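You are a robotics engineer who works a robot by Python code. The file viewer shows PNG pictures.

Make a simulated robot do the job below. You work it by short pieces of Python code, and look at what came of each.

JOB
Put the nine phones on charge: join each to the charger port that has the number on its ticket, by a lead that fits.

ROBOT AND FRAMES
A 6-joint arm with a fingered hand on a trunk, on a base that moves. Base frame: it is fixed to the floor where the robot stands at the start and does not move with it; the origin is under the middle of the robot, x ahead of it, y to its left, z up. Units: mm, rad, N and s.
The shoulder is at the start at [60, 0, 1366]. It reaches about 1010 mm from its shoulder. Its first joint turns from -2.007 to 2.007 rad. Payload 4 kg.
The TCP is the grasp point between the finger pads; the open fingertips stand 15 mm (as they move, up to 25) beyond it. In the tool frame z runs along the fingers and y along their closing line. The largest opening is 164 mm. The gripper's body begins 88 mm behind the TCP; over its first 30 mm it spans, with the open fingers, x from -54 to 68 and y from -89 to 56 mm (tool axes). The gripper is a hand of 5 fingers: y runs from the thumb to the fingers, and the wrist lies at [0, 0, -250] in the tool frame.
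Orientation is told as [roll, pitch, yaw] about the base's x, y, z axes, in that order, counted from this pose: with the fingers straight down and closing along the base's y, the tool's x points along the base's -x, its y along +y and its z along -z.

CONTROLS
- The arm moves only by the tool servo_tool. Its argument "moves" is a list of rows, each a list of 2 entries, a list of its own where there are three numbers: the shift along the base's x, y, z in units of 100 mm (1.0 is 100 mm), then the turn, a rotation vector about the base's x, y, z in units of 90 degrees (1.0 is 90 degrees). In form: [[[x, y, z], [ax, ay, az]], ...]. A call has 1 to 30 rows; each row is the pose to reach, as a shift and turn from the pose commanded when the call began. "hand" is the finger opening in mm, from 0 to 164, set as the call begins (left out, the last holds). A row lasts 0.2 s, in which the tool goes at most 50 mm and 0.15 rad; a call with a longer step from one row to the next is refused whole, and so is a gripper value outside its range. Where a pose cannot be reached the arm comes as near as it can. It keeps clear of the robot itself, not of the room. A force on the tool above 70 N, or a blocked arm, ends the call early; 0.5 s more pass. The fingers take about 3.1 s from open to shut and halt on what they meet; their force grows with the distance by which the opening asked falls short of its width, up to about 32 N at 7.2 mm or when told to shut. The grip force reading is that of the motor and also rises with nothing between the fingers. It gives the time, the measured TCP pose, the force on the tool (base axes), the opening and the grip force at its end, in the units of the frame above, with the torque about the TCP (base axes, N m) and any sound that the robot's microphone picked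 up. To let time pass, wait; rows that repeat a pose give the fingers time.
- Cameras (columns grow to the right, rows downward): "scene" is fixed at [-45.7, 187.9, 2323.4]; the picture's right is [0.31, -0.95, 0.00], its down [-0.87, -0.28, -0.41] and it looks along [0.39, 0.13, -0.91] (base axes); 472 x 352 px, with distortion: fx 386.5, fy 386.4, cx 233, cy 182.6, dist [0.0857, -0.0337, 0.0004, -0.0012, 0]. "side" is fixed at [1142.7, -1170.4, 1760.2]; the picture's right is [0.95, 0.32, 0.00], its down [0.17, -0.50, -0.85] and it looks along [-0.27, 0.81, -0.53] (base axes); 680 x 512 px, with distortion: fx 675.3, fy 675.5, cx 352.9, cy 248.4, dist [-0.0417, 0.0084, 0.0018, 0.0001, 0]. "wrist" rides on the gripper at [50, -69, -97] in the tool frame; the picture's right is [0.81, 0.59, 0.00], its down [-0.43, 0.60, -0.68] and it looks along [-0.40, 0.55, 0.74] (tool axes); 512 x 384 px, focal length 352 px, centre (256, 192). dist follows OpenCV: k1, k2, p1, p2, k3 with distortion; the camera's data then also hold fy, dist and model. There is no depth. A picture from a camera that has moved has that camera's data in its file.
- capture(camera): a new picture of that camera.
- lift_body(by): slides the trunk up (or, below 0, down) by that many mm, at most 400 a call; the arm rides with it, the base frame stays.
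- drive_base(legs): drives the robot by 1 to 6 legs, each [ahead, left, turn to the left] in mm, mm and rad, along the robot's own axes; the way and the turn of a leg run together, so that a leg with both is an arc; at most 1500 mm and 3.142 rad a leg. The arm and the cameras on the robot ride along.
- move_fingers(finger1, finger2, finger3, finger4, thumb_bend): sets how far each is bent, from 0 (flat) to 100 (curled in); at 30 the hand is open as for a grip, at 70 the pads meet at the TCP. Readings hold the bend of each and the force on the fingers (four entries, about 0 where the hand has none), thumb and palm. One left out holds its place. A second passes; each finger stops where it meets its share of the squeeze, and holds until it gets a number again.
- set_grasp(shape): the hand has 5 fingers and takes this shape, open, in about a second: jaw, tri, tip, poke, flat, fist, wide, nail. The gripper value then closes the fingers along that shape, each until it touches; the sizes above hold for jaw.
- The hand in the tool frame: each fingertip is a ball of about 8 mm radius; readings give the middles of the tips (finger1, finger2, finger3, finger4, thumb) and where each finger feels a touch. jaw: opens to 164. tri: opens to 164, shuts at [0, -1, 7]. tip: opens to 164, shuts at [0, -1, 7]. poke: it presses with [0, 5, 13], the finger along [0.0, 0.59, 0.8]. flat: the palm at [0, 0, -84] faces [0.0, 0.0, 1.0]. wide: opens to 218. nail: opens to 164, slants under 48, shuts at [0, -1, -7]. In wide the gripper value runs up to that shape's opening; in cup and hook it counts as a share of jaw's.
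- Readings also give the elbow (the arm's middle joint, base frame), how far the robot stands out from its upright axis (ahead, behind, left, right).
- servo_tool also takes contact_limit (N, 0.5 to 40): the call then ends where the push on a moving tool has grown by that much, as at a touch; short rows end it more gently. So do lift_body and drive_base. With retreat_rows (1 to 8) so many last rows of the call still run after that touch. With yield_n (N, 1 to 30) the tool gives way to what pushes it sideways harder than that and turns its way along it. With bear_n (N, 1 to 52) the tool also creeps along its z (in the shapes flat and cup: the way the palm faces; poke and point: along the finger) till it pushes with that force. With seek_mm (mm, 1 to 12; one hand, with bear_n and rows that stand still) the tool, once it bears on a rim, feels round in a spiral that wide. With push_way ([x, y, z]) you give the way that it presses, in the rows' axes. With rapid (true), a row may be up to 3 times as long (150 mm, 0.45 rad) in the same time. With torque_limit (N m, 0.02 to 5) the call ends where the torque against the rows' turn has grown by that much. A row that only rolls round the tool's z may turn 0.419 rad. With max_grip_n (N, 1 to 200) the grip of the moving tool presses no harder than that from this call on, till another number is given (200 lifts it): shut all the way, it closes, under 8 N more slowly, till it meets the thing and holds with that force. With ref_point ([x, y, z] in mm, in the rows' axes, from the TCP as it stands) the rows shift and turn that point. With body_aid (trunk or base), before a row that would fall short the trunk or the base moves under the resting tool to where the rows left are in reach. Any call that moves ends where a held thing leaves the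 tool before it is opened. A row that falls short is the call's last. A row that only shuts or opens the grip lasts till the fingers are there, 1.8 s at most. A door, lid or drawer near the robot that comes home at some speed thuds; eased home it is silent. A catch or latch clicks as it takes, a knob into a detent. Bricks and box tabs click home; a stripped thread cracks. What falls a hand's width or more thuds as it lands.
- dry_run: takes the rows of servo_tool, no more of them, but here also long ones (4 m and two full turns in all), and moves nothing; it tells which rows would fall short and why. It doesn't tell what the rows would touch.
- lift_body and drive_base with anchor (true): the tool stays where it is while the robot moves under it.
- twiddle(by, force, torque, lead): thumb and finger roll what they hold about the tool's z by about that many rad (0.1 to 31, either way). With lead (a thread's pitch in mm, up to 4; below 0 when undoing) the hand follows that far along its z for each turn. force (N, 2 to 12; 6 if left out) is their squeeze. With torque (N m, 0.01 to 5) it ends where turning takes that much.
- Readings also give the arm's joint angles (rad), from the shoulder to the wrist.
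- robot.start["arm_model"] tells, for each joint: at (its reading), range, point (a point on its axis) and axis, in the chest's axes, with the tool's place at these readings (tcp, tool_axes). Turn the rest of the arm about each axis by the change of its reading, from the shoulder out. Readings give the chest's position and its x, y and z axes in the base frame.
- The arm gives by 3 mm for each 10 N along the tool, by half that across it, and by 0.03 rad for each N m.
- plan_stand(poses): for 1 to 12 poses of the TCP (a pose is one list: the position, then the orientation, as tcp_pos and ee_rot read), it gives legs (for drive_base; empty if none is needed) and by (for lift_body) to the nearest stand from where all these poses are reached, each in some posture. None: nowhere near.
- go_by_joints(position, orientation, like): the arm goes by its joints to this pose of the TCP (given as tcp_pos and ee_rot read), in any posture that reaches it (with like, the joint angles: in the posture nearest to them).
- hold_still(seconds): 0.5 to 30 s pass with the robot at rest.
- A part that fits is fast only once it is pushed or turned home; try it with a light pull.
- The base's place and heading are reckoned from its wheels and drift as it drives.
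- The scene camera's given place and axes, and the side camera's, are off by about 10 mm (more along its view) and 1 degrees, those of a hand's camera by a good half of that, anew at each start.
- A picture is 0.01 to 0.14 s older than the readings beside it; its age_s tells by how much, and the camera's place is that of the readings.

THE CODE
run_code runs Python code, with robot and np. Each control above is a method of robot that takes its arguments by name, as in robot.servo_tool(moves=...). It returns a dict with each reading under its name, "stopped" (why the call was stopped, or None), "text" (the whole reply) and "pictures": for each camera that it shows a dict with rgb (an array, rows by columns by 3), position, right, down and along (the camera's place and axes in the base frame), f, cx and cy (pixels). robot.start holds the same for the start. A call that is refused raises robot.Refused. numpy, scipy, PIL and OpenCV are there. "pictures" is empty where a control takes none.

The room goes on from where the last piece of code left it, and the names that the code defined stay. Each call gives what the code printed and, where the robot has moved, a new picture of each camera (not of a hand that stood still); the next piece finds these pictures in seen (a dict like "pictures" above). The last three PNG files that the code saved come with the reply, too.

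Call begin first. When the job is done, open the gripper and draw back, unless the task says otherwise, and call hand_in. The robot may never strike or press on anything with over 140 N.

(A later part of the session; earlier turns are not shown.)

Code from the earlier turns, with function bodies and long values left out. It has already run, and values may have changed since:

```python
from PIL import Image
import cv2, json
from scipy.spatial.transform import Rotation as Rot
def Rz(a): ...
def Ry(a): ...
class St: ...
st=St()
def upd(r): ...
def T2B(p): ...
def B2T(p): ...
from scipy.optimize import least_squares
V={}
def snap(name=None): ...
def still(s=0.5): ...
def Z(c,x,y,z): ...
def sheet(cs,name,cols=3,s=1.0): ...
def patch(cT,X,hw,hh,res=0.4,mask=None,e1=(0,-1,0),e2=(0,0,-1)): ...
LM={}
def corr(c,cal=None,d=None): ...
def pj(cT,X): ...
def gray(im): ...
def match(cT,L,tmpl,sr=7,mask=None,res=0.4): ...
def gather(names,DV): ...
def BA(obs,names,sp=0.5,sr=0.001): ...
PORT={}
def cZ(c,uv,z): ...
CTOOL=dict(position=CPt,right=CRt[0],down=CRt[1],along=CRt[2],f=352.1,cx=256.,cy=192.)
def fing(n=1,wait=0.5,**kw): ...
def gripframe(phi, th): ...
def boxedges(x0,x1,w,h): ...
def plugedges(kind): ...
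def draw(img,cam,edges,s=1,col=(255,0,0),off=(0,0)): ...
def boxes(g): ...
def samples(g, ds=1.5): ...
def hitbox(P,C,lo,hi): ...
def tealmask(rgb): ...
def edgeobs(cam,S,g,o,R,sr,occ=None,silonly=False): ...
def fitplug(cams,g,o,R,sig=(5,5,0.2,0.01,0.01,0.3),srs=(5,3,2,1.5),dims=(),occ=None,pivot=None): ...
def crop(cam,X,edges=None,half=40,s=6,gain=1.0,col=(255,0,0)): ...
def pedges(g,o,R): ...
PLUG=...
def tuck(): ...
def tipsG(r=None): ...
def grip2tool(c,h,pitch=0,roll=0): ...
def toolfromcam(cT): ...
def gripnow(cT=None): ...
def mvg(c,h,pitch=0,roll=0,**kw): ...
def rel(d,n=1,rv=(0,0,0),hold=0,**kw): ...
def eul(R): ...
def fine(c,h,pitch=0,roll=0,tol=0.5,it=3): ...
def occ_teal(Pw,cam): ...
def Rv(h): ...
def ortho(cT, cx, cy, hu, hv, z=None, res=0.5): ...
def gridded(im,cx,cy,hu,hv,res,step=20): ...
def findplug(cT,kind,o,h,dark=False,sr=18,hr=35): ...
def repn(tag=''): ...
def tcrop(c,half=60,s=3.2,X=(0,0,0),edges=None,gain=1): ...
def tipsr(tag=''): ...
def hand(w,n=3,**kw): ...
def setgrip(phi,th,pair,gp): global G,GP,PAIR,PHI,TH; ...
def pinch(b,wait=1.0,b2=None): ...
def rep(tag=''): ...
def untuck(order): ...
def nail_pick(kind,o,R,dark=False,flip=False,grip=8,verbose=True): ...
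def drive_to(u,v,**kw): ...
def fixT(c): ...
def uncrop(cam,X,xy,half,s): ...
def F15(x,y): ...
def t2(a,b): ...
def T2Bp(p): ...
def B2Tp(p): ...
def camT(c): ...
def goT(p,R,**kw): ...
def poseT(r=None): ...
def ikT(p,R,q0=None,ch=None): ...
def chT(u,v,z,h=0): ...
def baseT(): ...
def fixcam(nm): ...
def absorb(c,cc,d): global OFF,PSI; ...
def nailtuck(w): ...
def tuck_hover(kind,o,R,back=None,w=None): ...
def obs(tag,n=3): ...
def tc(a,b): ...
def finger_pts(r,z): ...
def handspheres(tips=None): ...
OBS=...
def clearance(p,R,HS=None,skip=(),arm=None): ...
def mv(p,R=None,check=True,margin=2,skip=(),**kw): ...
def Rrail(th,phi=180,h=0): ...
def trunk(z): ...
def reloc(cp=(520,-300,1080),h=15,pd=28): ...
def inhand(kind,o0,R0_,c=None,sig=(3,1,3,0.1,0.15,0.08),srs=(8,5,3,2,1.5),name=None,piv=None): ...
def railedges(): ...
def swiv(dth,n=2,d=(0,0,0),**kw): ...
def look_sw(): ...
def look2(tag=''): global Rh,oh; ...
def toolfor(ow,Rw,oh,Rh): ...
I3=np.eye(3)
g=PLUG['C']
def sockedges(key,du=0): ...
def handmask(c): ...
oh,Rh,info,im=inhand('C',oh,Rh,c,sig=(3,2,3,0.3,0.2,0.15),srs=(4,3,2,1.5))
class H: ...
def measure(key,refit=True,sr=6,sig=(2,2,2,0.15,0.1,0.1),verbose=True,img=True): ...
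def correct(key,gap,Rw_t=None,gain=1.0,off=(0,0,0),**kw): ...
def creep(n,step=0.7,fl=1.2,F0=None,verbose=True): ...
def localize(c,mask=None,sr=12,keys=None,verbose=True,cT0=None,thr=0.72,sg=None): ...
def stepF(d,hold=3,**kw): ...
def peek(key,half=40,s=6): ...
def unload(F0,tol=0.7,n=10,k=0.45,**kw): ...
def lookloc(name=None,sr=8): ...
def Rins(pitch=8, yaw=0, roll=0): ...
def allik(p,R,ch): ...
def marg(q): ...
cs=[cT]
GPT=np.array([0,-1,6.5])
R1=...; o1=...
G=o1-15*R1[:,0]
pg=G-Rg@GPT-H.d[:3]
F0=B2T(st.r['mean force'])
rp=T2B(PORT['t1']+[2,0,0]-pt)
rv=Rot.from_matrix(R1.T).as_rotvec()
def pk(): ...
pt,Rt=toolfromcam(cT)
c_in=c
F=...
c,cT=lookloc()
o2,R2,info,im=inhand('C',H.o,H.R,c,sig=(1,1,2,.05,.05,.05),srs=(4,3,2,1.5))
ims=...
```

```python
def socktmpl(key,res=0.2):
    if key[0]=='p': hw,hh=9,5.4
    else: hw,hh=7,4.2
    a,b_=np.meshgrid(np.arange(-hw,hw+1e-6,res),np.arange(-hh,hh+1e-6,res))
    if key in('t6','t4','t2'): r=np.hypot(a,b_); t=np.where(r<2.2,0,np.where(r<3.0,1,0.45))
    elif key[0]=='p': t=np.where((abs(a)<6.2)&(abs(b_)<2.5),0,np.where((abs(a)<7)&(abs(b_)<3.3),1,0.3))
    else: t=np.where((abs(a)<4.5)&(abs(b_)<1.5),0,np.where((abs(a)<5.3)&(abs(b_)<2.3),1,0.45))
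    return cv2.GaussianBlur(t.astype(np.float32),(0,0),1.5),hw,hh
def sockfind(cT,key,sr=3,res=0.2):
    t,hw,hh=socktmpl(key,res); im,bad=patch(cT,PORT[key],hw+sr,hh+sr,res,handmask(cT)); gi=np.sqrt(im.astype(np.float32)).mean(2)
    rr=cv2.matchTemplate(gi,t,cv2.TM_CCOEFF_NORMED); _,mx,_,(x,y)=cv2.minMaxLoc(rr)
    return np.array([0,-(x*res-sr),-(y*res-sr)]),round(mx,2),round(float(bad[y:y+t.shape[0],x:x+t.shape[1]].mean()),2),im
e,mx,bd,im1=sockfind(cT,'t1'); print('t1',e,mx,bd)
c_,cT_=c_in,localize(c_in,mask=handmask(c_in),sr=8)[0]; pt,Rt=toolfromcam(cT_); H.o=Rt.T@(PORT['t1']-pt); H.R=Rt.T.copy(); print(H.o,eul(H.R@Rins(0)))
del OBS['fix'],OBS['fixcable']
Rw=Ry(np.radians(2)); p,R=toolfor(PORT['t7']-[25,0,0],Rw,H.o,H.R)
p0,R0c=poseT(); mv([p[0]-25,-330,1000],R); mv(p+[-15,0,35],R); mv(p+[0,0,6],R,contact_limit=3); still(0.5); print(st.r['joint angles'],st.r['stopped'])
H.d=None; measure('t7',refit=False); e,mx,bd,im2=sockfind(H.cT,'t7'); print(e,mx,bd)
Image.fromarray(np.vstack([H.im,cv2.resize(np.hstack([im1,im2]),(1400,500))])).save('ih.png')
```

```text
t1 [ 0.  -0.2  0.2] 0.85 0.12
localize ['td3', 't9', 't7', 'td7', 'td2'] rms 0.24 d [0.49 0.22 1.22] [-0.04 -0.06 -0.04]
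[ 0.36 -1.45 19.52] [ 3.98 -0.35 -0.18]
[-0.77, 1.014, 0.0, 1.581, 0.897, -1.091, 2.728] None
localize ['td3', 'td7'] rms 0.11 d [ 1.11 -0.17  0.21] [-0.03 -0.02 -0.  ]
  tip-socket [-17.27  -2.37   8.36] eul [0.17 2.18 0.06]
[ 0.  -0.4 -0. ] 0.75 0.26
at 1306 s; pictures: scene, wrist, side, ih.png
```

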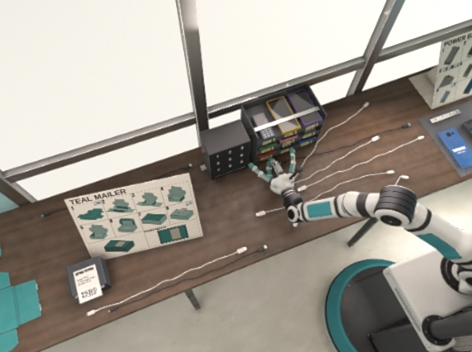

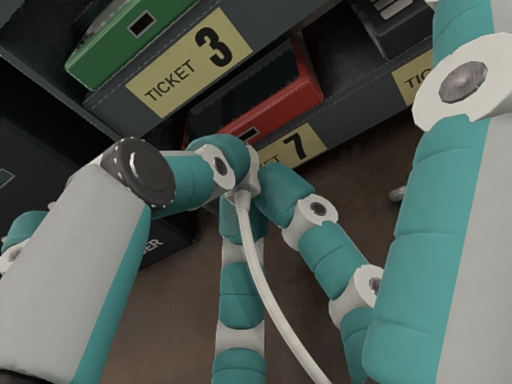

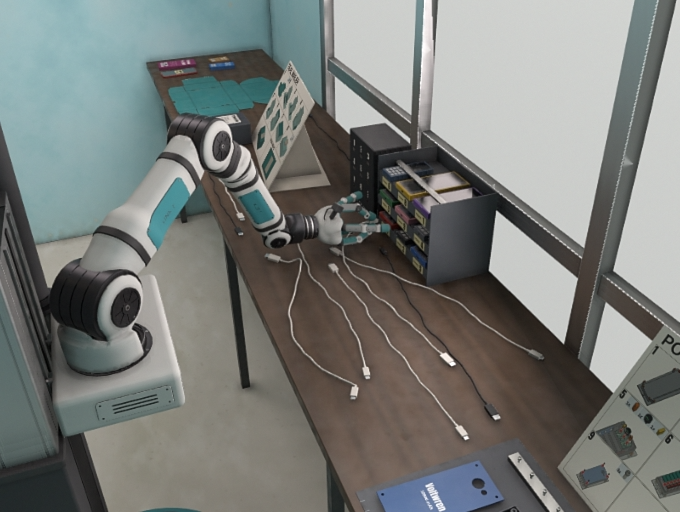

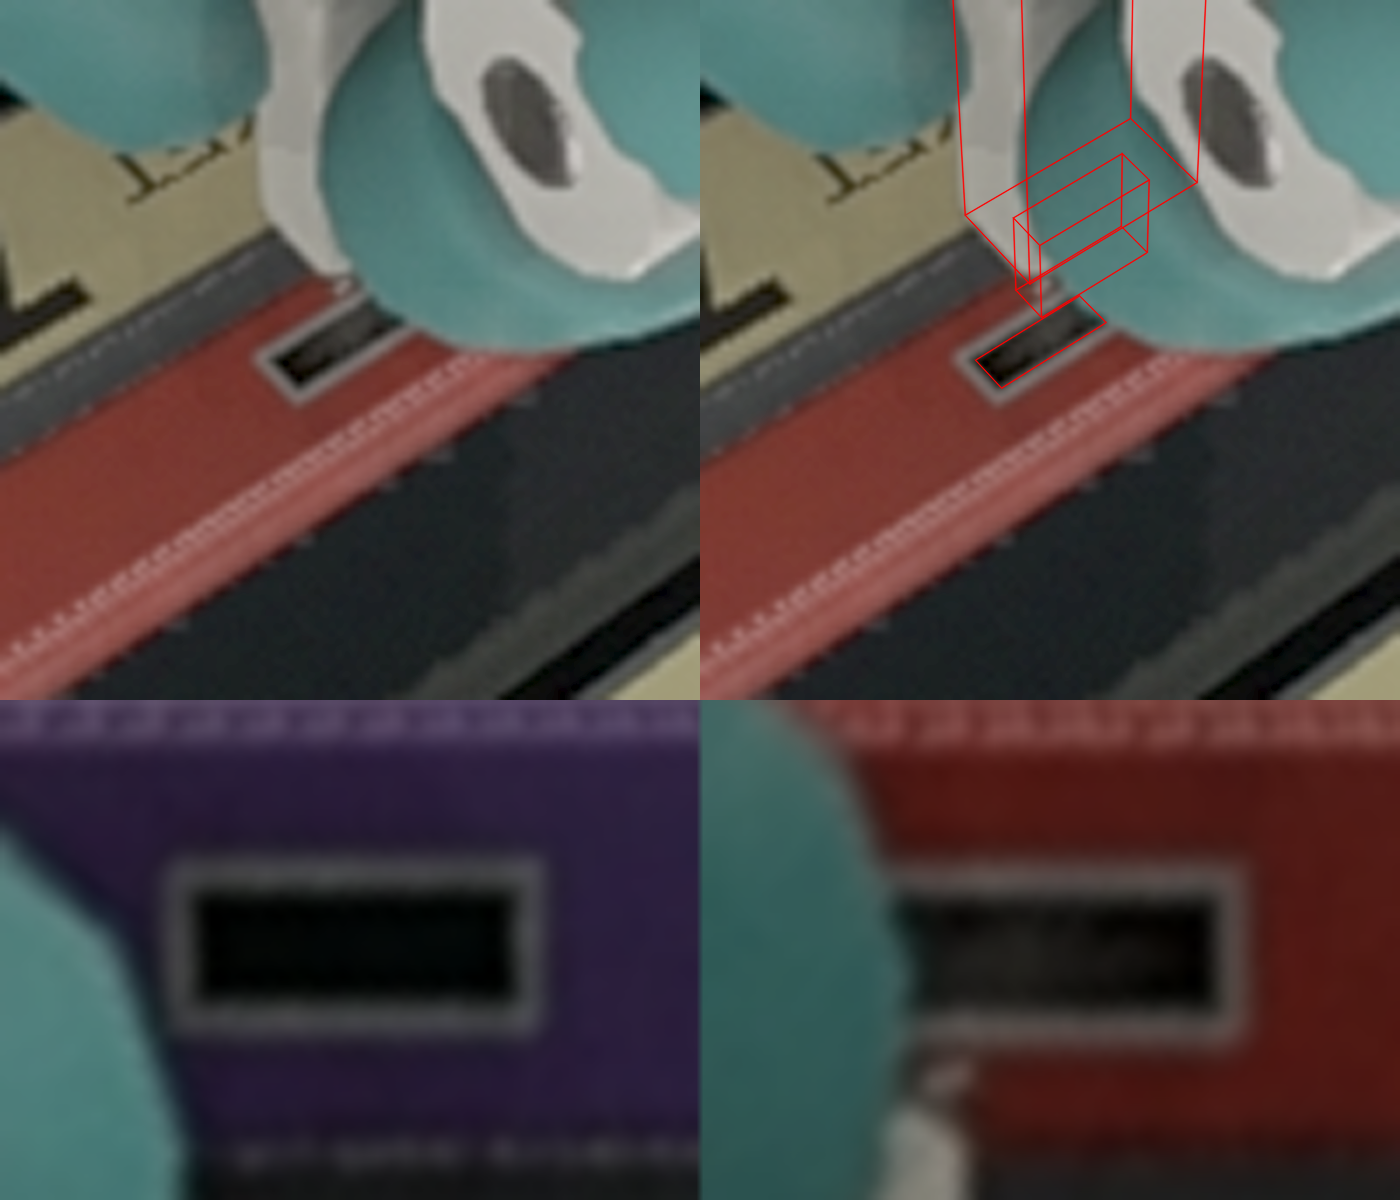

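```python
def pushin(key,F0,fmax=15,step=1.0,nmax=22,verbose=True):
    g=PLUG[H.kind]; F=B2T(st.r['mean force'])-F0; log=[]
    for i in range(nmax):
        rel([step,np.clip(0.2*F[1],-.5,.5)*(abs(F[1])>.5),np.clip(0.2*F[2],-.6,.6)*(abs(F[2])>.5)],1,hold=3); F=B2T(st.r['mean force'])-F0
        p,R=poseT(); dep=(p+R@H.o+R@H.R[:,0]*g['l'])[0]+H.du-PORT[key][0]; log.append((round(float(dep),1),*F.round(1).tolist()))
        if F[0]<-fmax or (F[0]<-5.5 and dep<1.2): break
    if verbose: print('   ',log)
    return dep,F
for gap in (7,2.5):
    correct('t7',gap,Rw_t=Rw,contact_limit=3); still(0.5); measure('t7',refit=False,sr=4)
H.du=H.pt[0]-poseT()[0][0]
correct('t7',1.5,Rw_t=Rw); F0=B2T(st.r['mean force']); print(F0)
dep,F=pushin('t7',F0); measure('t7',refit=False,sr=4); Image.fromarray(H.im).save('ih.png')
```

```text
localize: too few 1
  tip-socket [-7.98  0.74  0.34] eul [-0.37  2.1  -0.05]
localize: too few 1
  tip-socket [-2.26  1.29 -2.09] eul [ 0.04  2.04 -0.07]
[-1.18  0.64  0.4 ]
    [(-0.6, -1.0, -0.3, 1.0), (-0.2, -1.4, -0.4, 0.0), (0.3, -3.4, -0.1, 0.8), (0.8, -4.5, 0.0, 0.1), (1.1, -5.5, -0.5, 0.2), (1.1, -6.4, -0.1, -0.1)]
localize: too few 1
  tip-socket [ 1.75 -0.97 -0.17] eul [-0.    2.11  0.05]
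at 1316 s; pictures: scene, wrist, side, ih.png
```

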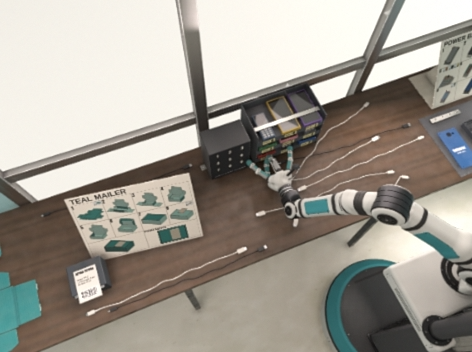

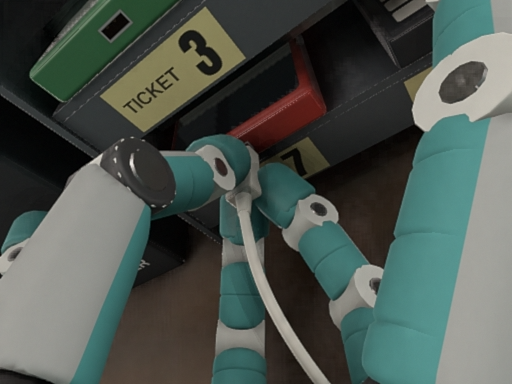

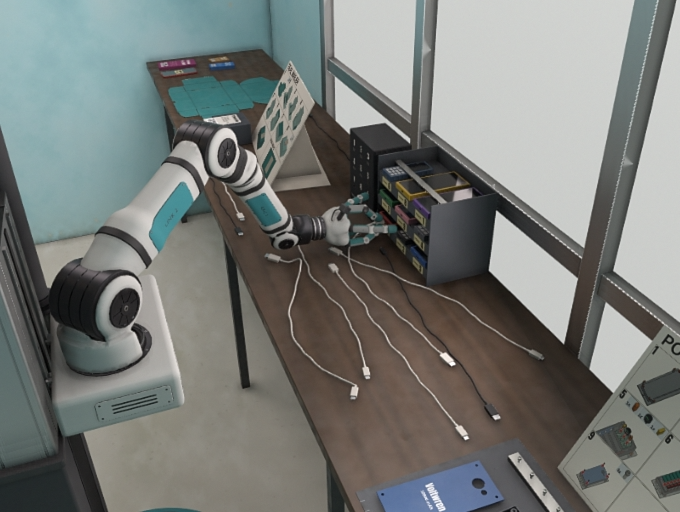

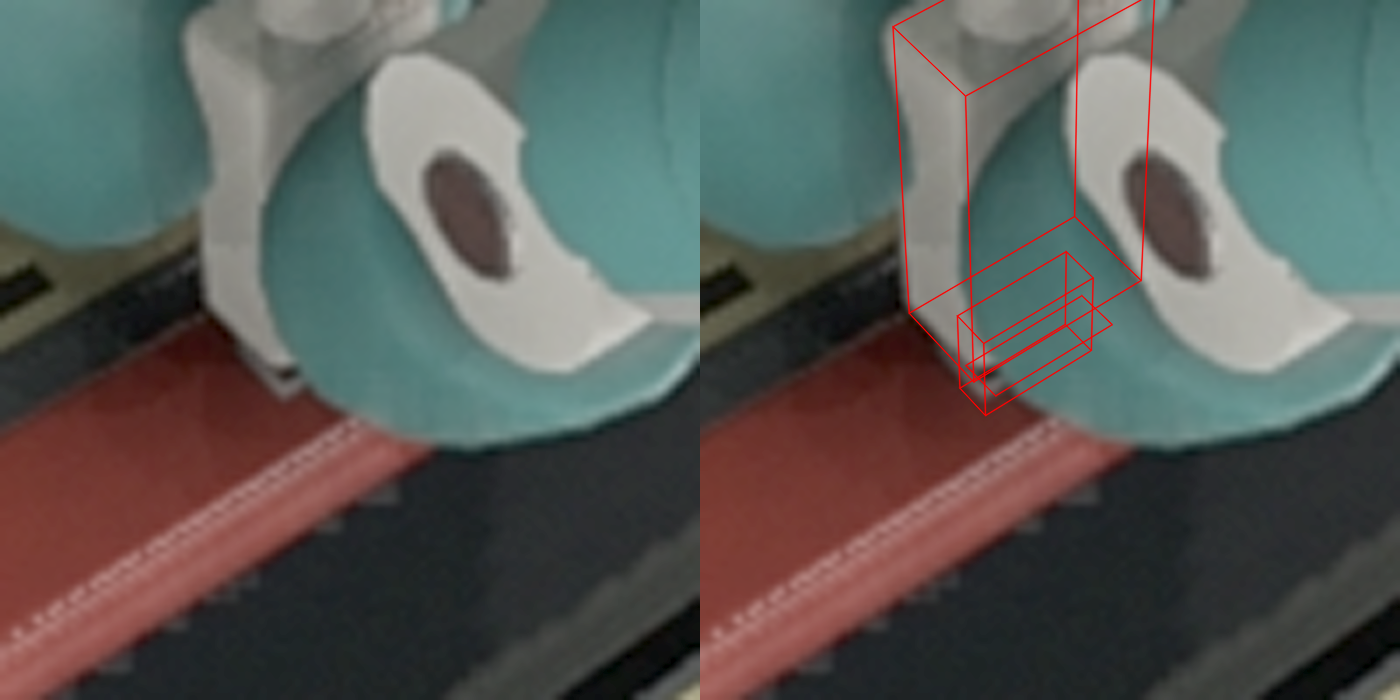

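```python
def seek(bn=14,mm=3,n=5,way=(1,0,0),**kw):
    r=upd(robot.servo_tool(moves=[[[0,0,0],[0,0,0]]]*n,bear_n=bn,seek_mm=mm,push_way=[float(x) for x in T2B(way)],**kw)); return r
p0=poseT()[0]; r=seek(); print(r['text']); print(poseT()[0]-p0,B2T(r['wrist_force']))
measure('t7',refit=False,sr=4); Image.fromarray(H.im).save('ih.png')
print({k:(v['X'].round(1).tolist(),v['hw'],v['hh']) for k,v in LM.items() if k in('t3','td3','p3','pd3')}, list(V.keys()))
```

```text
time: 1332.5
tcp_pos: [741.0, 279.6, 905.3]
ee_rot: [-1.422, -0.003, 2.227]
wrist_force: [-7.7, -6.9, 0.4]
mean force: [-4.23, -3.36, 0.63]
ft_torque: [-0.02, 0.05, -0.07]
grip_width: 6.8
finger_force: 22.0
shape: tip
bend: [27.0, 70.0, 70.0, 27.0, 69.0]
finger forces: [0.0, 21.2, 21.0, 0.0, 23.1, 0.0]
fingertips: [[89.2, -28.9, 5.5], [5.9, 8.3, 5.4], [-4.0, 9.3, 5.8], [-89.8, -28.4, 5.3], [-0.7, -8.9, 5.8]]
touch: [-, [4.2, 4.7, 5.5], [-3.5, 5.3, 6.1], -, [0.1, -3.5, 6.0]]
joint angles: [-0.754, 1.049, 0.0, 1.482, 0.96, -1.021, 2.653]
elbow: [511.1, -135.8, 1254.0]
joints allow a turn about the tool's z of: [0.349, -5.585]
the tool went since the first touch: [0.0, 4.1, 3.0]
trunk travel left (down, up): [-638.0, 352.0]
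robot x, y, heading: [427.2, -494.1, 0.687]
stands out: [760.0, 330.0, 499.0, 308.0]
chest position: [421.5, -493.0, 1111.1]
chest axes: [[0.7737, 0.6336, -0.0006], [-0.6336, 0.7737, -0.0026], [-0.0012, 0.0024, 1.0]]
stops so far: 1
[3.97 3.72 2.6 ] [-10.33  -0.43   0.4 ]
localize ['t3', 'td3'] rms 0.04 d [0.27 0.55 1.24] [-0.   -0.01  0.  ]
  tip-socket [4.84 1.34 2.54] eul [ 0.02  4.49 -1.54]
{'p3': ([769.0, -136.0, 1015.2], 11, 7), 'pd3': ([769.0, -135.9, 1037.0], 10, 13), 't3': ([769.2, -251.7, 968.0], 9, 5.5), 'td3': ([771.5, -265.9, 941.8], 9, 12)} ['s1', 's2', 's3', 's4', 's5', 'c0', 'c1', 'c2', 'c3', 'c4', 'c5', 'c6', 'r1', 'e1', 'h1', 'h2', 'f1', 'f2', 'g1', 'g2', 'g3', 'g4', 'k1', 'k2', 'loc1', 'sg2', 'w1', 'w2', 'w.png', 'a.png', 'ins1', 'fx_a']
at 1333 s; pictures: scene, wrist, side, ih.png
```

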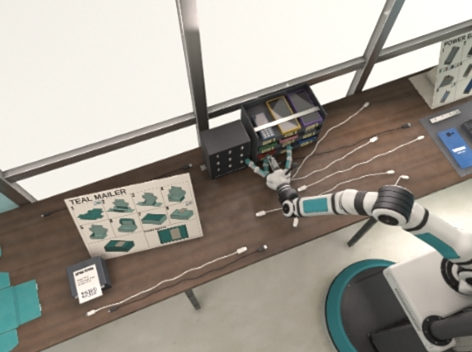

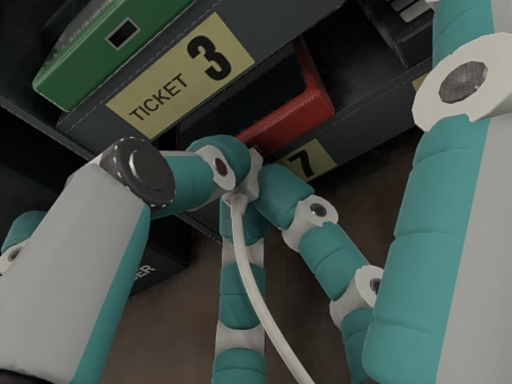

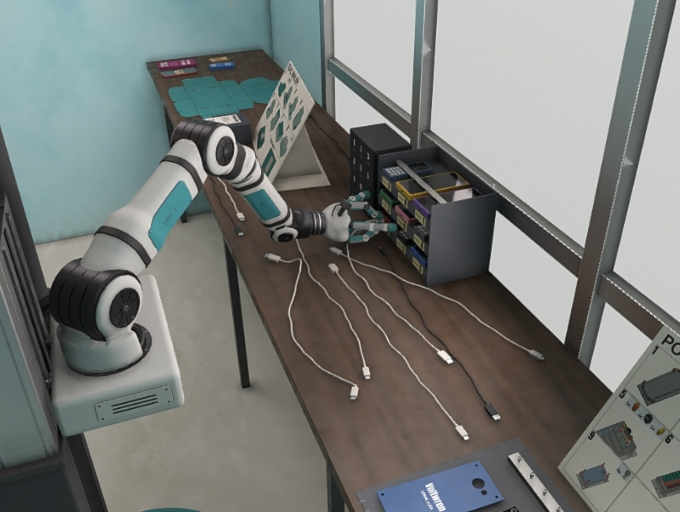

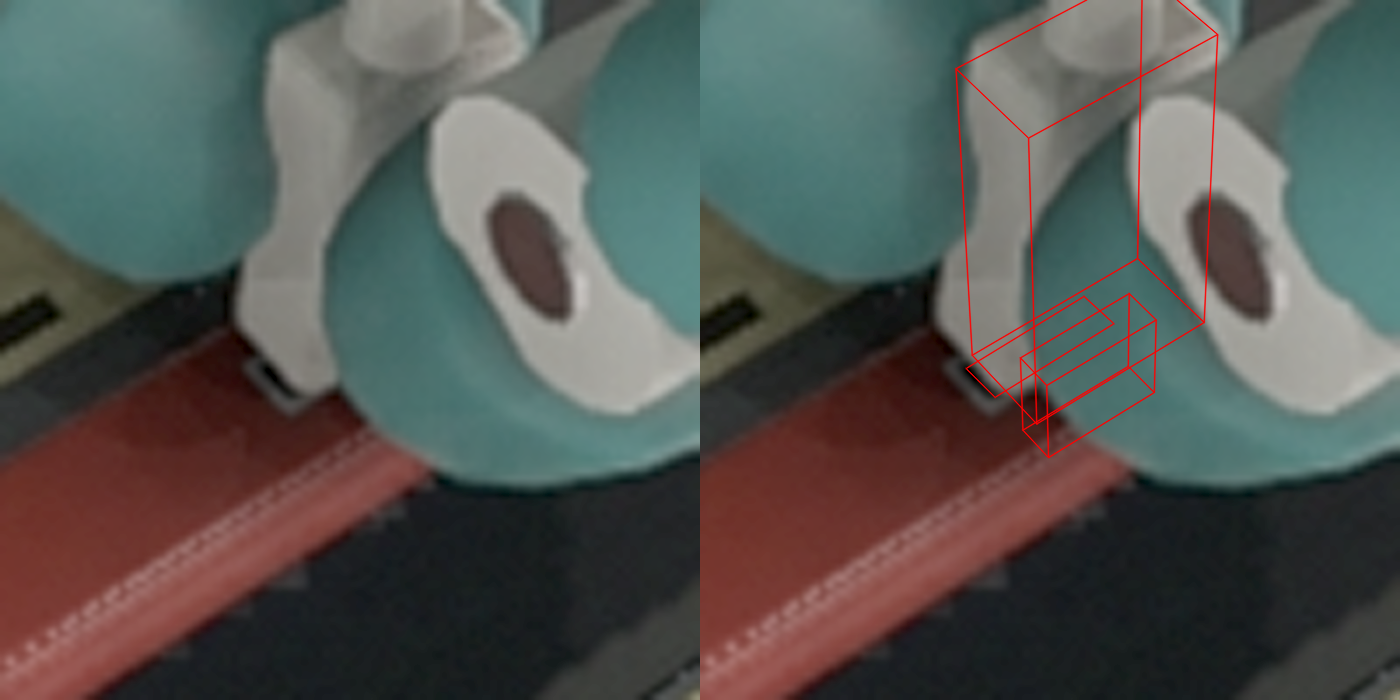

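```python
rel([-10,-2,-1],3,hold=2); rel([-10,0,0],2,hold=4,hand=1); repn(); print(st.r['bend'])
ref_o,ref_R,_,_=inhand('C',H.o,H.R,c_in,sig=(1,1,2,.1,.1,.1),srs=(4,3,2,1.5)); print(ref_o,eul(H.R.T@ref_R))
H.bo=ref_R.T@(H.o-ref_o); H.bR=ref_R.T@H.R
c=snap(); res=[]
for y in (-15,-8,0):
    Rg=ref_R@Rz(np.radians(y)); og=ref_o-13*ref_R[:,0]+13*Rg[:,0]
    o2,R2,info,im=inhand('C',og,Rg,c,sig=(1,1,1.5,.05,.1,.2),srs=(4,3,2,1.5)); print(y,o2,eul(ref_R.T@R2),info['n'],info['rms'],info['wsum']); res.append((info['wsum']/(0.3+info['rms']),o2,R2))
_,o2,R2=max(res,key=lambda x:x[0])
Image.fromarray(np.hstack([tcrop(c_in,40,7,X=(0,0,10),gain=1.3),tcrop(c,40,7,X=(0,0,10),gain=1.3),tcrop(c,40,7,X=(0,0,10),gain=1.3,edges=pedges(g,o2,R2))])).save('ih.png')
```

```text
p [ 729.89 -249.3   908.76] w 6.7 gf 22.3 ff [0.0, 17.9, 19.1, 0.0, 22.1, 0.0] F [-0.11 -0.15  0.24] tips [6.2, 7.4, 6.7] [-4.0, 9.3, 5.8] [-0.7, -8.9, 5.8] [[4.1, 5.2, 5.7], [-2.6, 5.3, 5.6], [-0.4, -4.2, 6.2]] 
[27.0, 70.0, 70.0, 27.0, 69.0]
[ 0.31 -0.78 19.7 ] [-4.71  0.53 -0.31]
-15 [ 1.76 -0.34 17.68] [-3.    3.79 -7.54] 33 0.51 25.1
-8 [ 1.19 -0.38 17.87] [-0.83  3.48 -1.29] 38 0.61 28.7
0 [ 1.28 -0.68 17.62] [-0.54  3.11 -1.07] 39 0.61 29.5
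at 1335 s; pictures: scene, wrist, side, ih.png
```

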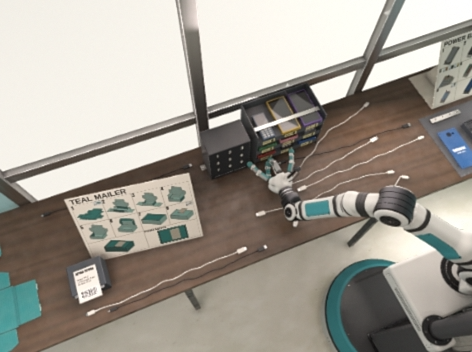

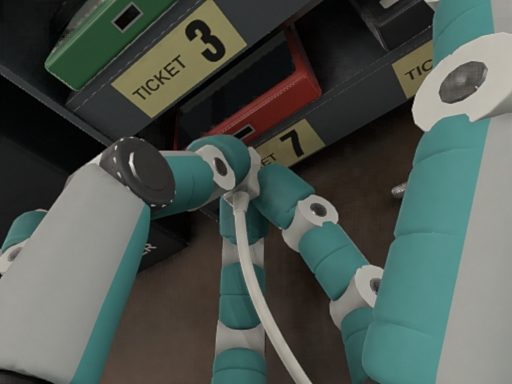

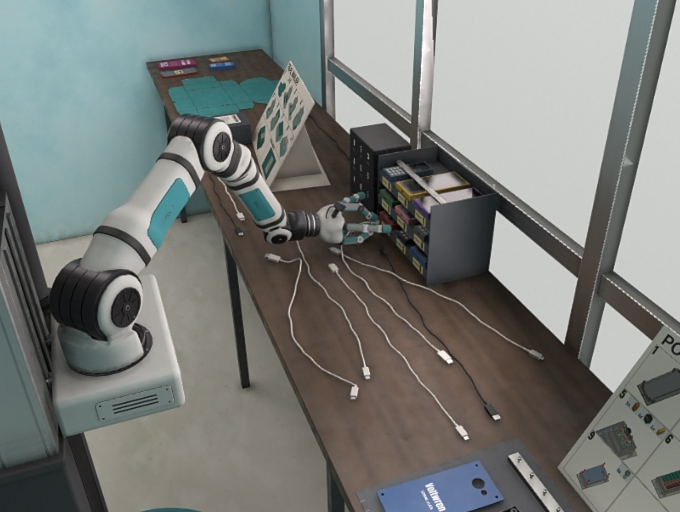

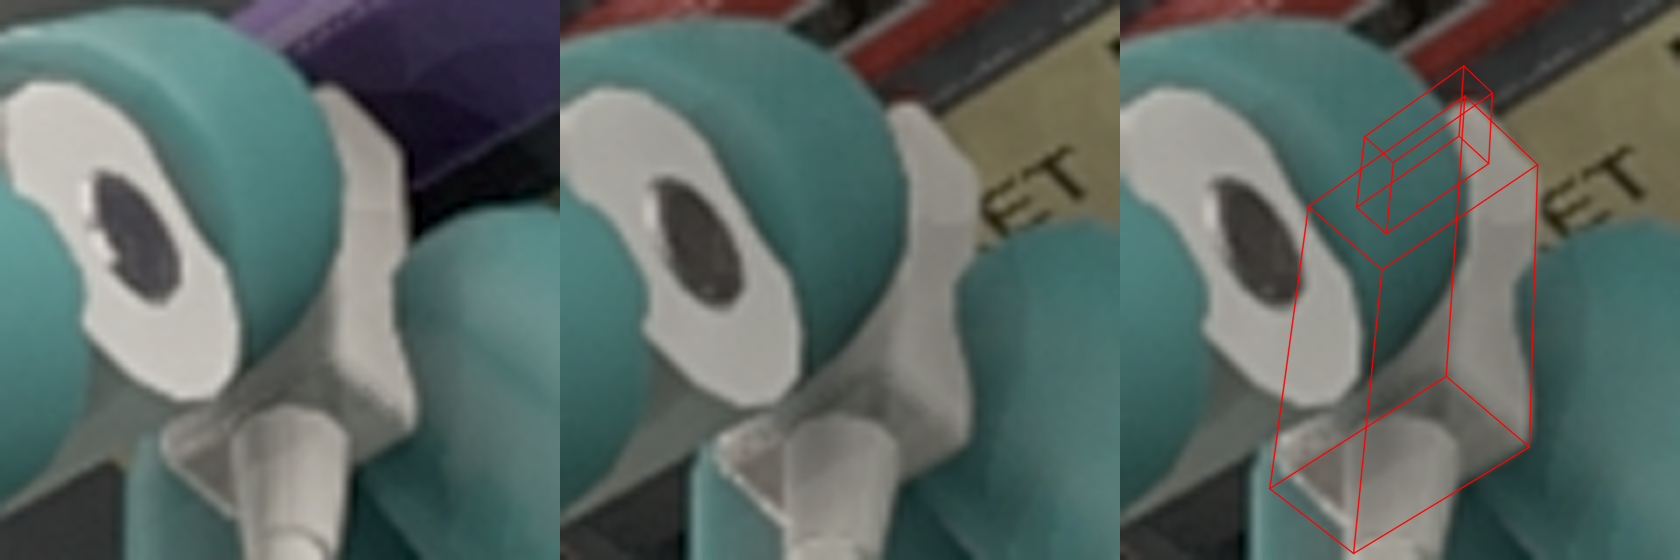

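```python
MODEL={'C':dict(L=24.,w=12.5,h=6.6,r=0.7,l=7.,mw=8.3,mh=2.6,mr=0.9,rl=9.,r1=3.0,r2=2.3),
       'A':dict(L=28.,w=16.,h=7.6,r=0.7,l=9.5,mw=12.,mh=4.5,mr=0.6,rl=9.,r1=3.0,r2=2.3),
       'B':dict(L=23.,w=11.5,h=7.2,r=0.7,l=9.,mw=4.,mh=4.,mr=1.95,rl=9.,r1=3.0,r2=2.3)}
def _tab():
    T=[]
    for bi,ns in ((0,(14,8,4)),(1,(5,5,0))):
        for ax in range(3):
            o=[a for a in range(3) if a!=ax]
            for s1 in(-1,1):
                for s2 in(-1,1):
                    if bi==1 and ax==1 and s1<0: continue
                    for t in (np.linspace(-.85,.85,ns[ax]) if ns[ax] else []):
                        u=np.zeros(3);u[ax]=t;u[o[0]]=s1;u[o[1]]=s2
                        T.append(np.r_[u,np.eye(3)[ax],np.eye(3)[o[0]]*s1,np.eye(3)[o[1]]*s2,bi])
    for s in(-1,1):
        for t in np.linspace(0.2,0.9,5): T.append(np.r_[t,s,0,1,0,0,0,0,0,0,0,0,2])
    return np.array(T)
TAB=_tab()
def mpoints(m,Cl):
    T=TAB; bi=T[:,12]; P=np.zeros((len(T),3)); rad=np.zeros(len(T))
    for b,(cx,hd,r) in enumerate(((-m['L']/2,np.array([m['L'],m['w'],m['h']])/2,m['r']),((m['l']-3)/2,np.array([m['l']+3,m['mw'],m['mh']])/2,m['mr']))):
        k=bi==b; P[k]=T[k,:3]*(hd-r)+[cx,0,0]; rad[k]=r
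        if b==1: kk=k&(T[:,3]==1); P[kk,0]=(T[kk,0]+1)/2*(m['l']-r-0.8)+0.8
    k=bi==2; P[k,0]=-m['L']-T[k,0]*m['rl']; rad[k]=m['r1']+(m['r2']-m['r1'])*T[k,0]
    vw=Cl-P; vw/=np.linalg.norm(vw,axis=1)[:,None]; f1=(T[:,6:9]*vw).sum(1); f2=(T[:,9:12]*vw).sum(1)
    n=np.cross(T[:,3:6],vw); n/=np.linalg.norm(n,axis=1)[:,None]+1e-9; mid=(T[:,6:9]+T[:,9:12])/np.sqrt(2)
    sg=np.where(k,T[:,1],np.sign((n*mid).sum(1))); n*=sg[:,None]
    sil=((f1>0)^(f2>0))|k; inner=(f1>0.2)&(f2>0.2)&(bi==0)
    Q=P+rad[:,None]*np.where(sil[:,None],n,mid)
    return Q,sil,inner,n
def mvis(m,Q,Cl):
    d=Cl-Q; d/=np.linalg.norm(d,axis=1)[:,None]; X=Q[:,None,:]+np.arange(1.,45,1.)[None,:,None]*d[:,None,:]
    def inbox(cx,hd,r): q=np.abs(X-[cx,0,0])-(hd-r); return (np.linalg.norm(np.maximum(q,0),axis=2)<r-0.15)
    h=inbox(-m['L']/2,np.array([m['L'],m['w'],m['h']])/2,m['r'])|inbox(m['l']/2,np.array([m['l'],m['mw'],m['mh']])/2,m['mr'])
    rr=np.hypot(X[...,1],X[...,2]); t=(-m['L']-X[...,0])/m['rl']; own=(TAB[:,12]==2)[:,None]
    h|=(t>0)&(t<3)&(rr<np.where(t<1,m['r1']+(m['r2']-m['r1'])*t,2.0)+0.6)&~own
    return ~h.any(1)
def mobs(cam,m,o,R,sr):
    Cl=R.T@(cam['position']-o); Q,sil,inner,n=mpoints(m,Cl); vis=(sil|inner)&mvis(m,Q,Cl); Pw=o+Q@R.T; uv=pj(cam,Pw)
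    t=pj(cam,Pw+TAB[:,3:6]@R.T*0.5)-uv; t/=np.linalg.norm(t,axis=1)[:,None]; nr=np.c_[-t[:,1],t[:,0]]
    out=pj(cam,Pw+n@R.T*0.5)-uv; nr*=np.where((nr*out).sum(1)<0,-1,1)[:,None]
    if '_t0' not in cam: cam['_t0']=tealmask(cam['rgb'])>0; cam['_g']=np.sqrt(cam['rgb'].astype(np.float32)+4)
    def teal(q): q=np.round(q).astype(int); return cam['_t0'][q[:,1].clip(0,383),q[:,0].clip(0,511)]
    vis&=np.where(sil,~teal(uv-nr*(1.5+0.5*sr)),~(teal(uv+2*nr)|teal(uv-2*nr)|teal(uv)))
    vis&=(uv[:,0]>4)&(uv[:,0]<507)&(uv[:,1]>4)&(uv[:,1]<379); idx=np.where(vis)[0]
    if not len(idx): return idx,np.zeros((0,2)),np.zeros((0,2)),np.zeros(0)
    ss=np.arange(-sr-0.5,sr+0.51,0.25); G_=cam['_g']; prof=0
    for tt in(-1,0,1):
        q=(uv[idx,None,:]+ss[None,:,None]*nr[idx,None,:]+tt*t[idx,None,:]).astype(np.float32); prof=prof+cv2.remap(G_,q[...,0],q[...,1],cv2.INTER_CUBIC)/3
    gr=np.linalg.norm(prof[:,4:]-prof[:,:-4],axis=2); s2=ss[2:-2]
    gw=gr*np.exp(-0.5*(s2/(0.9*sr))**2); k=gw.argmax(1); kk=np.clip(k,1,len(s2)-2); ar=np.arange(len(idx))
    a,b,c_=gr[ar,kk-1],gr[ar,kk],gr[ar,kk+1]; den=a-2*b+c_; dd=np.where(den<-1e-6,0.5*(a-c_)/np.minimum(den,-1e-6),0).clip(-1.5,1.5)
    off=s2[kk]+0.25*dd; w=np.clip((b-0.25)/1.2,0,1)*np.where(sil[idx],1,0.6)*(k==kk); hit=uv[idx]+off[:,None]*nr[idx]
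    w*=np.where(teal(hit+2*nr[idx]),0.6,1)*np.where(TAB[idx,12]==1,0.7,1)
    return idx,hit,nr[idx],w
def fit2(cams,m,o,R,sig=(2,2,2,.15,.15,.15),srs=(4,3,2,1.5,1.5),dims=(),shift=False,pivot=None,start=None):
    o0=np.array(o,float); R0_=R.copy(); nd=len(dims); ns=2*len(cams) if shift else 0; x=np.zeros(6+nd+ns); sig=np.array(sig,float); pv=np.array([-m['L']/2,0,0] if pivot is None else pivot,float)
    if start is not None: x[:6]=start
    def un(x):
        mm=dict(m)
        for i,k in enumerate(dims): mm[k]=m[k]+x[6+i]
        Rn=R0_@Rot.from_rotvec(x[3:6]).as_matrix(); cc=cams
        if shift: cc=[c|{'cx':c['cx']+x[6+nd+2*i],'cy':c['cy']+x[7+nd+2*i]} for i,c in enumerate(cams)]
        return mm,o0+R0_@(x[:3]+pv)-Rn@pv,Rn,cc
    for c in cams:
        if '_t0' not in c: c['_t0']=tealmask(c['rgb'])>0; c['_g']=np.sqrt(c['rgb'].astype(np.float32)+4)
    for sr in srs:
        mm,o,R,cc=un(x); ob=[mobs(c,mm,o,R,sr) for c in cc]
        def f(x):
            mm,o,R,cc=un(x)
            return np.concatenate([((pj(c,o+mpoints(mm,R.T@(c['position']-o))[0][i]@R.T)-uv)*nr).sum(1)*w/0.4 for c,(i,uv,nr,w) in zip(cc,ob)]+[x[:6]/sig,x[6:6+nd]/1.0,x[6+nd:]/1.5])
        s=least_squares(f,x,loss='cauchy' if sr<2.5 else 'soft_l1',x_scale=np.r_[1,1,1,.05,.05,.05,np.ones(nd+ns)],max_nfev=12); x=s.x
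    mm,o,R,cc=un(x); n=sum(len(b[0]) for b in ob); w=np.concatenate([b[3] for b in ob]); res=s.fun[:n]*0.4/np.maximum(w,1e-3)
    score=float((w*np.exp(-0.5*(res/0.4)**2)).sum()-0.5*np.log1p((x[:6]/sig)**2).sum())
    return o,R,mm,dict(n=int((w>0.2).sum()),score=round(score,1),rms=round(float(np.sqrt((w*res**2).sum()/max(w.sum(),1e-6))),2),sd=np.sqrt(np.diag(np.linalg.pinv(s.jac.T@s.jac)))[:6],cams=cc,ob=ob,x=x)
def mdraw(cam,m,o,R,X=None,half=40,s=7,gain=1.3,flip=False):
    X=o-R[:,0]*9 if X is None else X; im=crop(cam,X,None,half,s,gain).copy(); uv0=pj(cam,X); x0=np.array([int(np.clip(uv0[0]-half,0,512-2*half)),int(np.clip(uv0[1]-half,0,384-2*half))])
    Cl=R.T@(cam['position']-o); Q,sil,inner,n=mpoints(m,Cl); vis=(sil|inner)&mvis(m,Q,Cl)
    for q,si in zip(pj(cam,o+Q[vis]@R.T),sil[vis]): cv2.circle(im,tuple(int(v) for v in ((q-x0+.5)*s-.5).round()),2,(255,0,0) if si else (0,90,255),-1)
    return im[::-1,::-1] if flip else im
import time; t0=time.time()
o1,R1,m,info=fit2(cs,MODEL['C'],PORT['t1']+[-2,-0.6,0.4],Rz(np.radians(4.5))@Ry(np.radians(3)),dims=('L','w','h','r','r1','r2'),shift=True,srs=(3,2.5,2,1.5,1.5))
print(o1-PORT['t1'],eul(R1),{k:round(float(v),2) for k,v in m.items()},info['n'],info['rms'],info['x'][-6:],time.time()-t0)
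Image.fromarray(np.hstack([mdraw(c_,m,o1,R1,half=45,s=6,flip=True) for c_ in info['cams']])).save('ih.png')
```

```text
[-2.99  0.    4.61] [-0.3   2.17  5.04] {'L': 24.31, 'w': 12.96, 'h': 8.06, 'r': 2.06, 'l': 7.0, 'mw': 8.3, 'mh': 2.6, 'mr': 0.9, 'rl': 9.0, 'r1': 3.36, 'r2': 2.11} 248 0.36 [ 1.45  0.2  -0.6  -0.32 -3.55 -4.3 ] 0.7694089412689209
at 1335 s; pictures: ih.png
```

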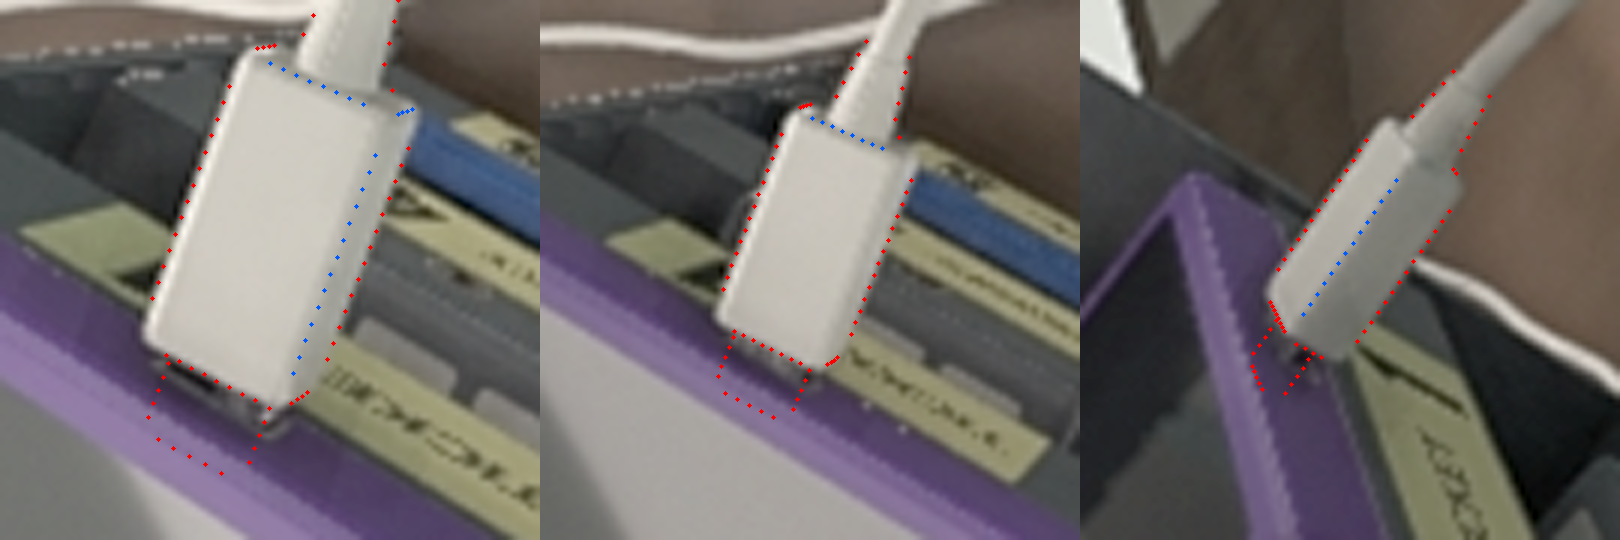

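```python
_mobs=mobs
def mobs(cam,m,o,R,sr):
    i,uv,nr,w=_mobs(cam,m,o,R,sr)
    if m.get('nonose'): w=w*(TAB[i,12]!=1)
    return i,uv,nr,w
o1,R1,m,info=fit2(cs,MODEL['C']|{'nonose':1},PORT['t1']+[-2,-0.6,0.4],Rz(np.radians(4.5))@Ry(np.radians(3)),sig=(1,.3,.3,.1,.1,.1),dims=('L','w','h','r','r1','r2'),shift=True,srs=(3,2.5,2,1.5,1.5))
print(o1-PORT['t1'],eul(R1),{k:round(float(v),2) for k,v in m.items()},info['n'],info['rms'],info['x'][-6:])
row1=np.hstack([mdraw(c_,m,o1,R1,half=40,s=7,flip=True) for c_ in info['cams']])
ct_in=CTOOL|{'rgb':c_in['rgb']}; ct=CTOOL|{'rgb':c['rgb']}; ims=[]
oa,Ra,_,info=fit2([ct_in],m,H.o,H.R,sig=(2,.7,.7,.1,.1,.1)); print('ref',oa,eul(H.R.T@Ra),info['n'],info['rms'],info['score'],info['sd']); ims.append(mdraw(ct_in,m,oa,Ra))
ob,Rb,_,info=fit2([ct],m,oa,Ra,sig=(2,.7,.7,.1,.1,.1)); print('now',ob,eul(Ra.T@Rb),info['n'],info['rms'],info['score'],info['sd']); ims.append(mdraw(ct,m,ob,Rb))
ct1=CTOOL|{'rgb':V['ins1']['rgb']}; oc,Rc,_,info=fit2([ct1],m|{'nonose':0},oh,Rh,sig=(2,2,2,.2,.2,.2)); print('nail',oc,eul(Rh.T@Rc),info['n'],info['rms'],info['score'],info['sd']); ims.append(mdraw(ct1,m,oc,Rc,flip=True))
Image.fromarray(np.vstack([row1,np.hstack(ims)])).save('ih.png')
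```

```text
[-2.06 -0.57  0.6 ] [1.21 2.52 5.  ] {'L': 24.3, 'w': 12.89, 'h': 7.7, 'r': 1.15, 'l': 7.0, 'mw': 8.3, 'mh': 2.6, 'mr': 0.9, 'rl': 9.0, 'r1': 3.48, 'r2': 2.16, 'nonose': 1.0} 222 0.32 [ 2.57  0.39 -0.18 -0.29  0.   -0.55]
ref [-1.22  1.05 23.94] [-3.17 -1.9  -1.68] 53 0.55 22.0 [1.01 0.52 0.72 0.02 0.01 0.01]
now [-0.74  2.05 23.11] [ 1.57  3.58 -1.77] 50 0.53 23.6 [0.61 0.37 0.42 0.02 0.01 0.01]
nail [10.71  0.31  0.91] [ 2.36 -1.46 -1.05] 56 0.48 26.9 [0.16 0.21 0.53 0.03 0.02 0.01]
at 1335 s; pictures: ih.png
```

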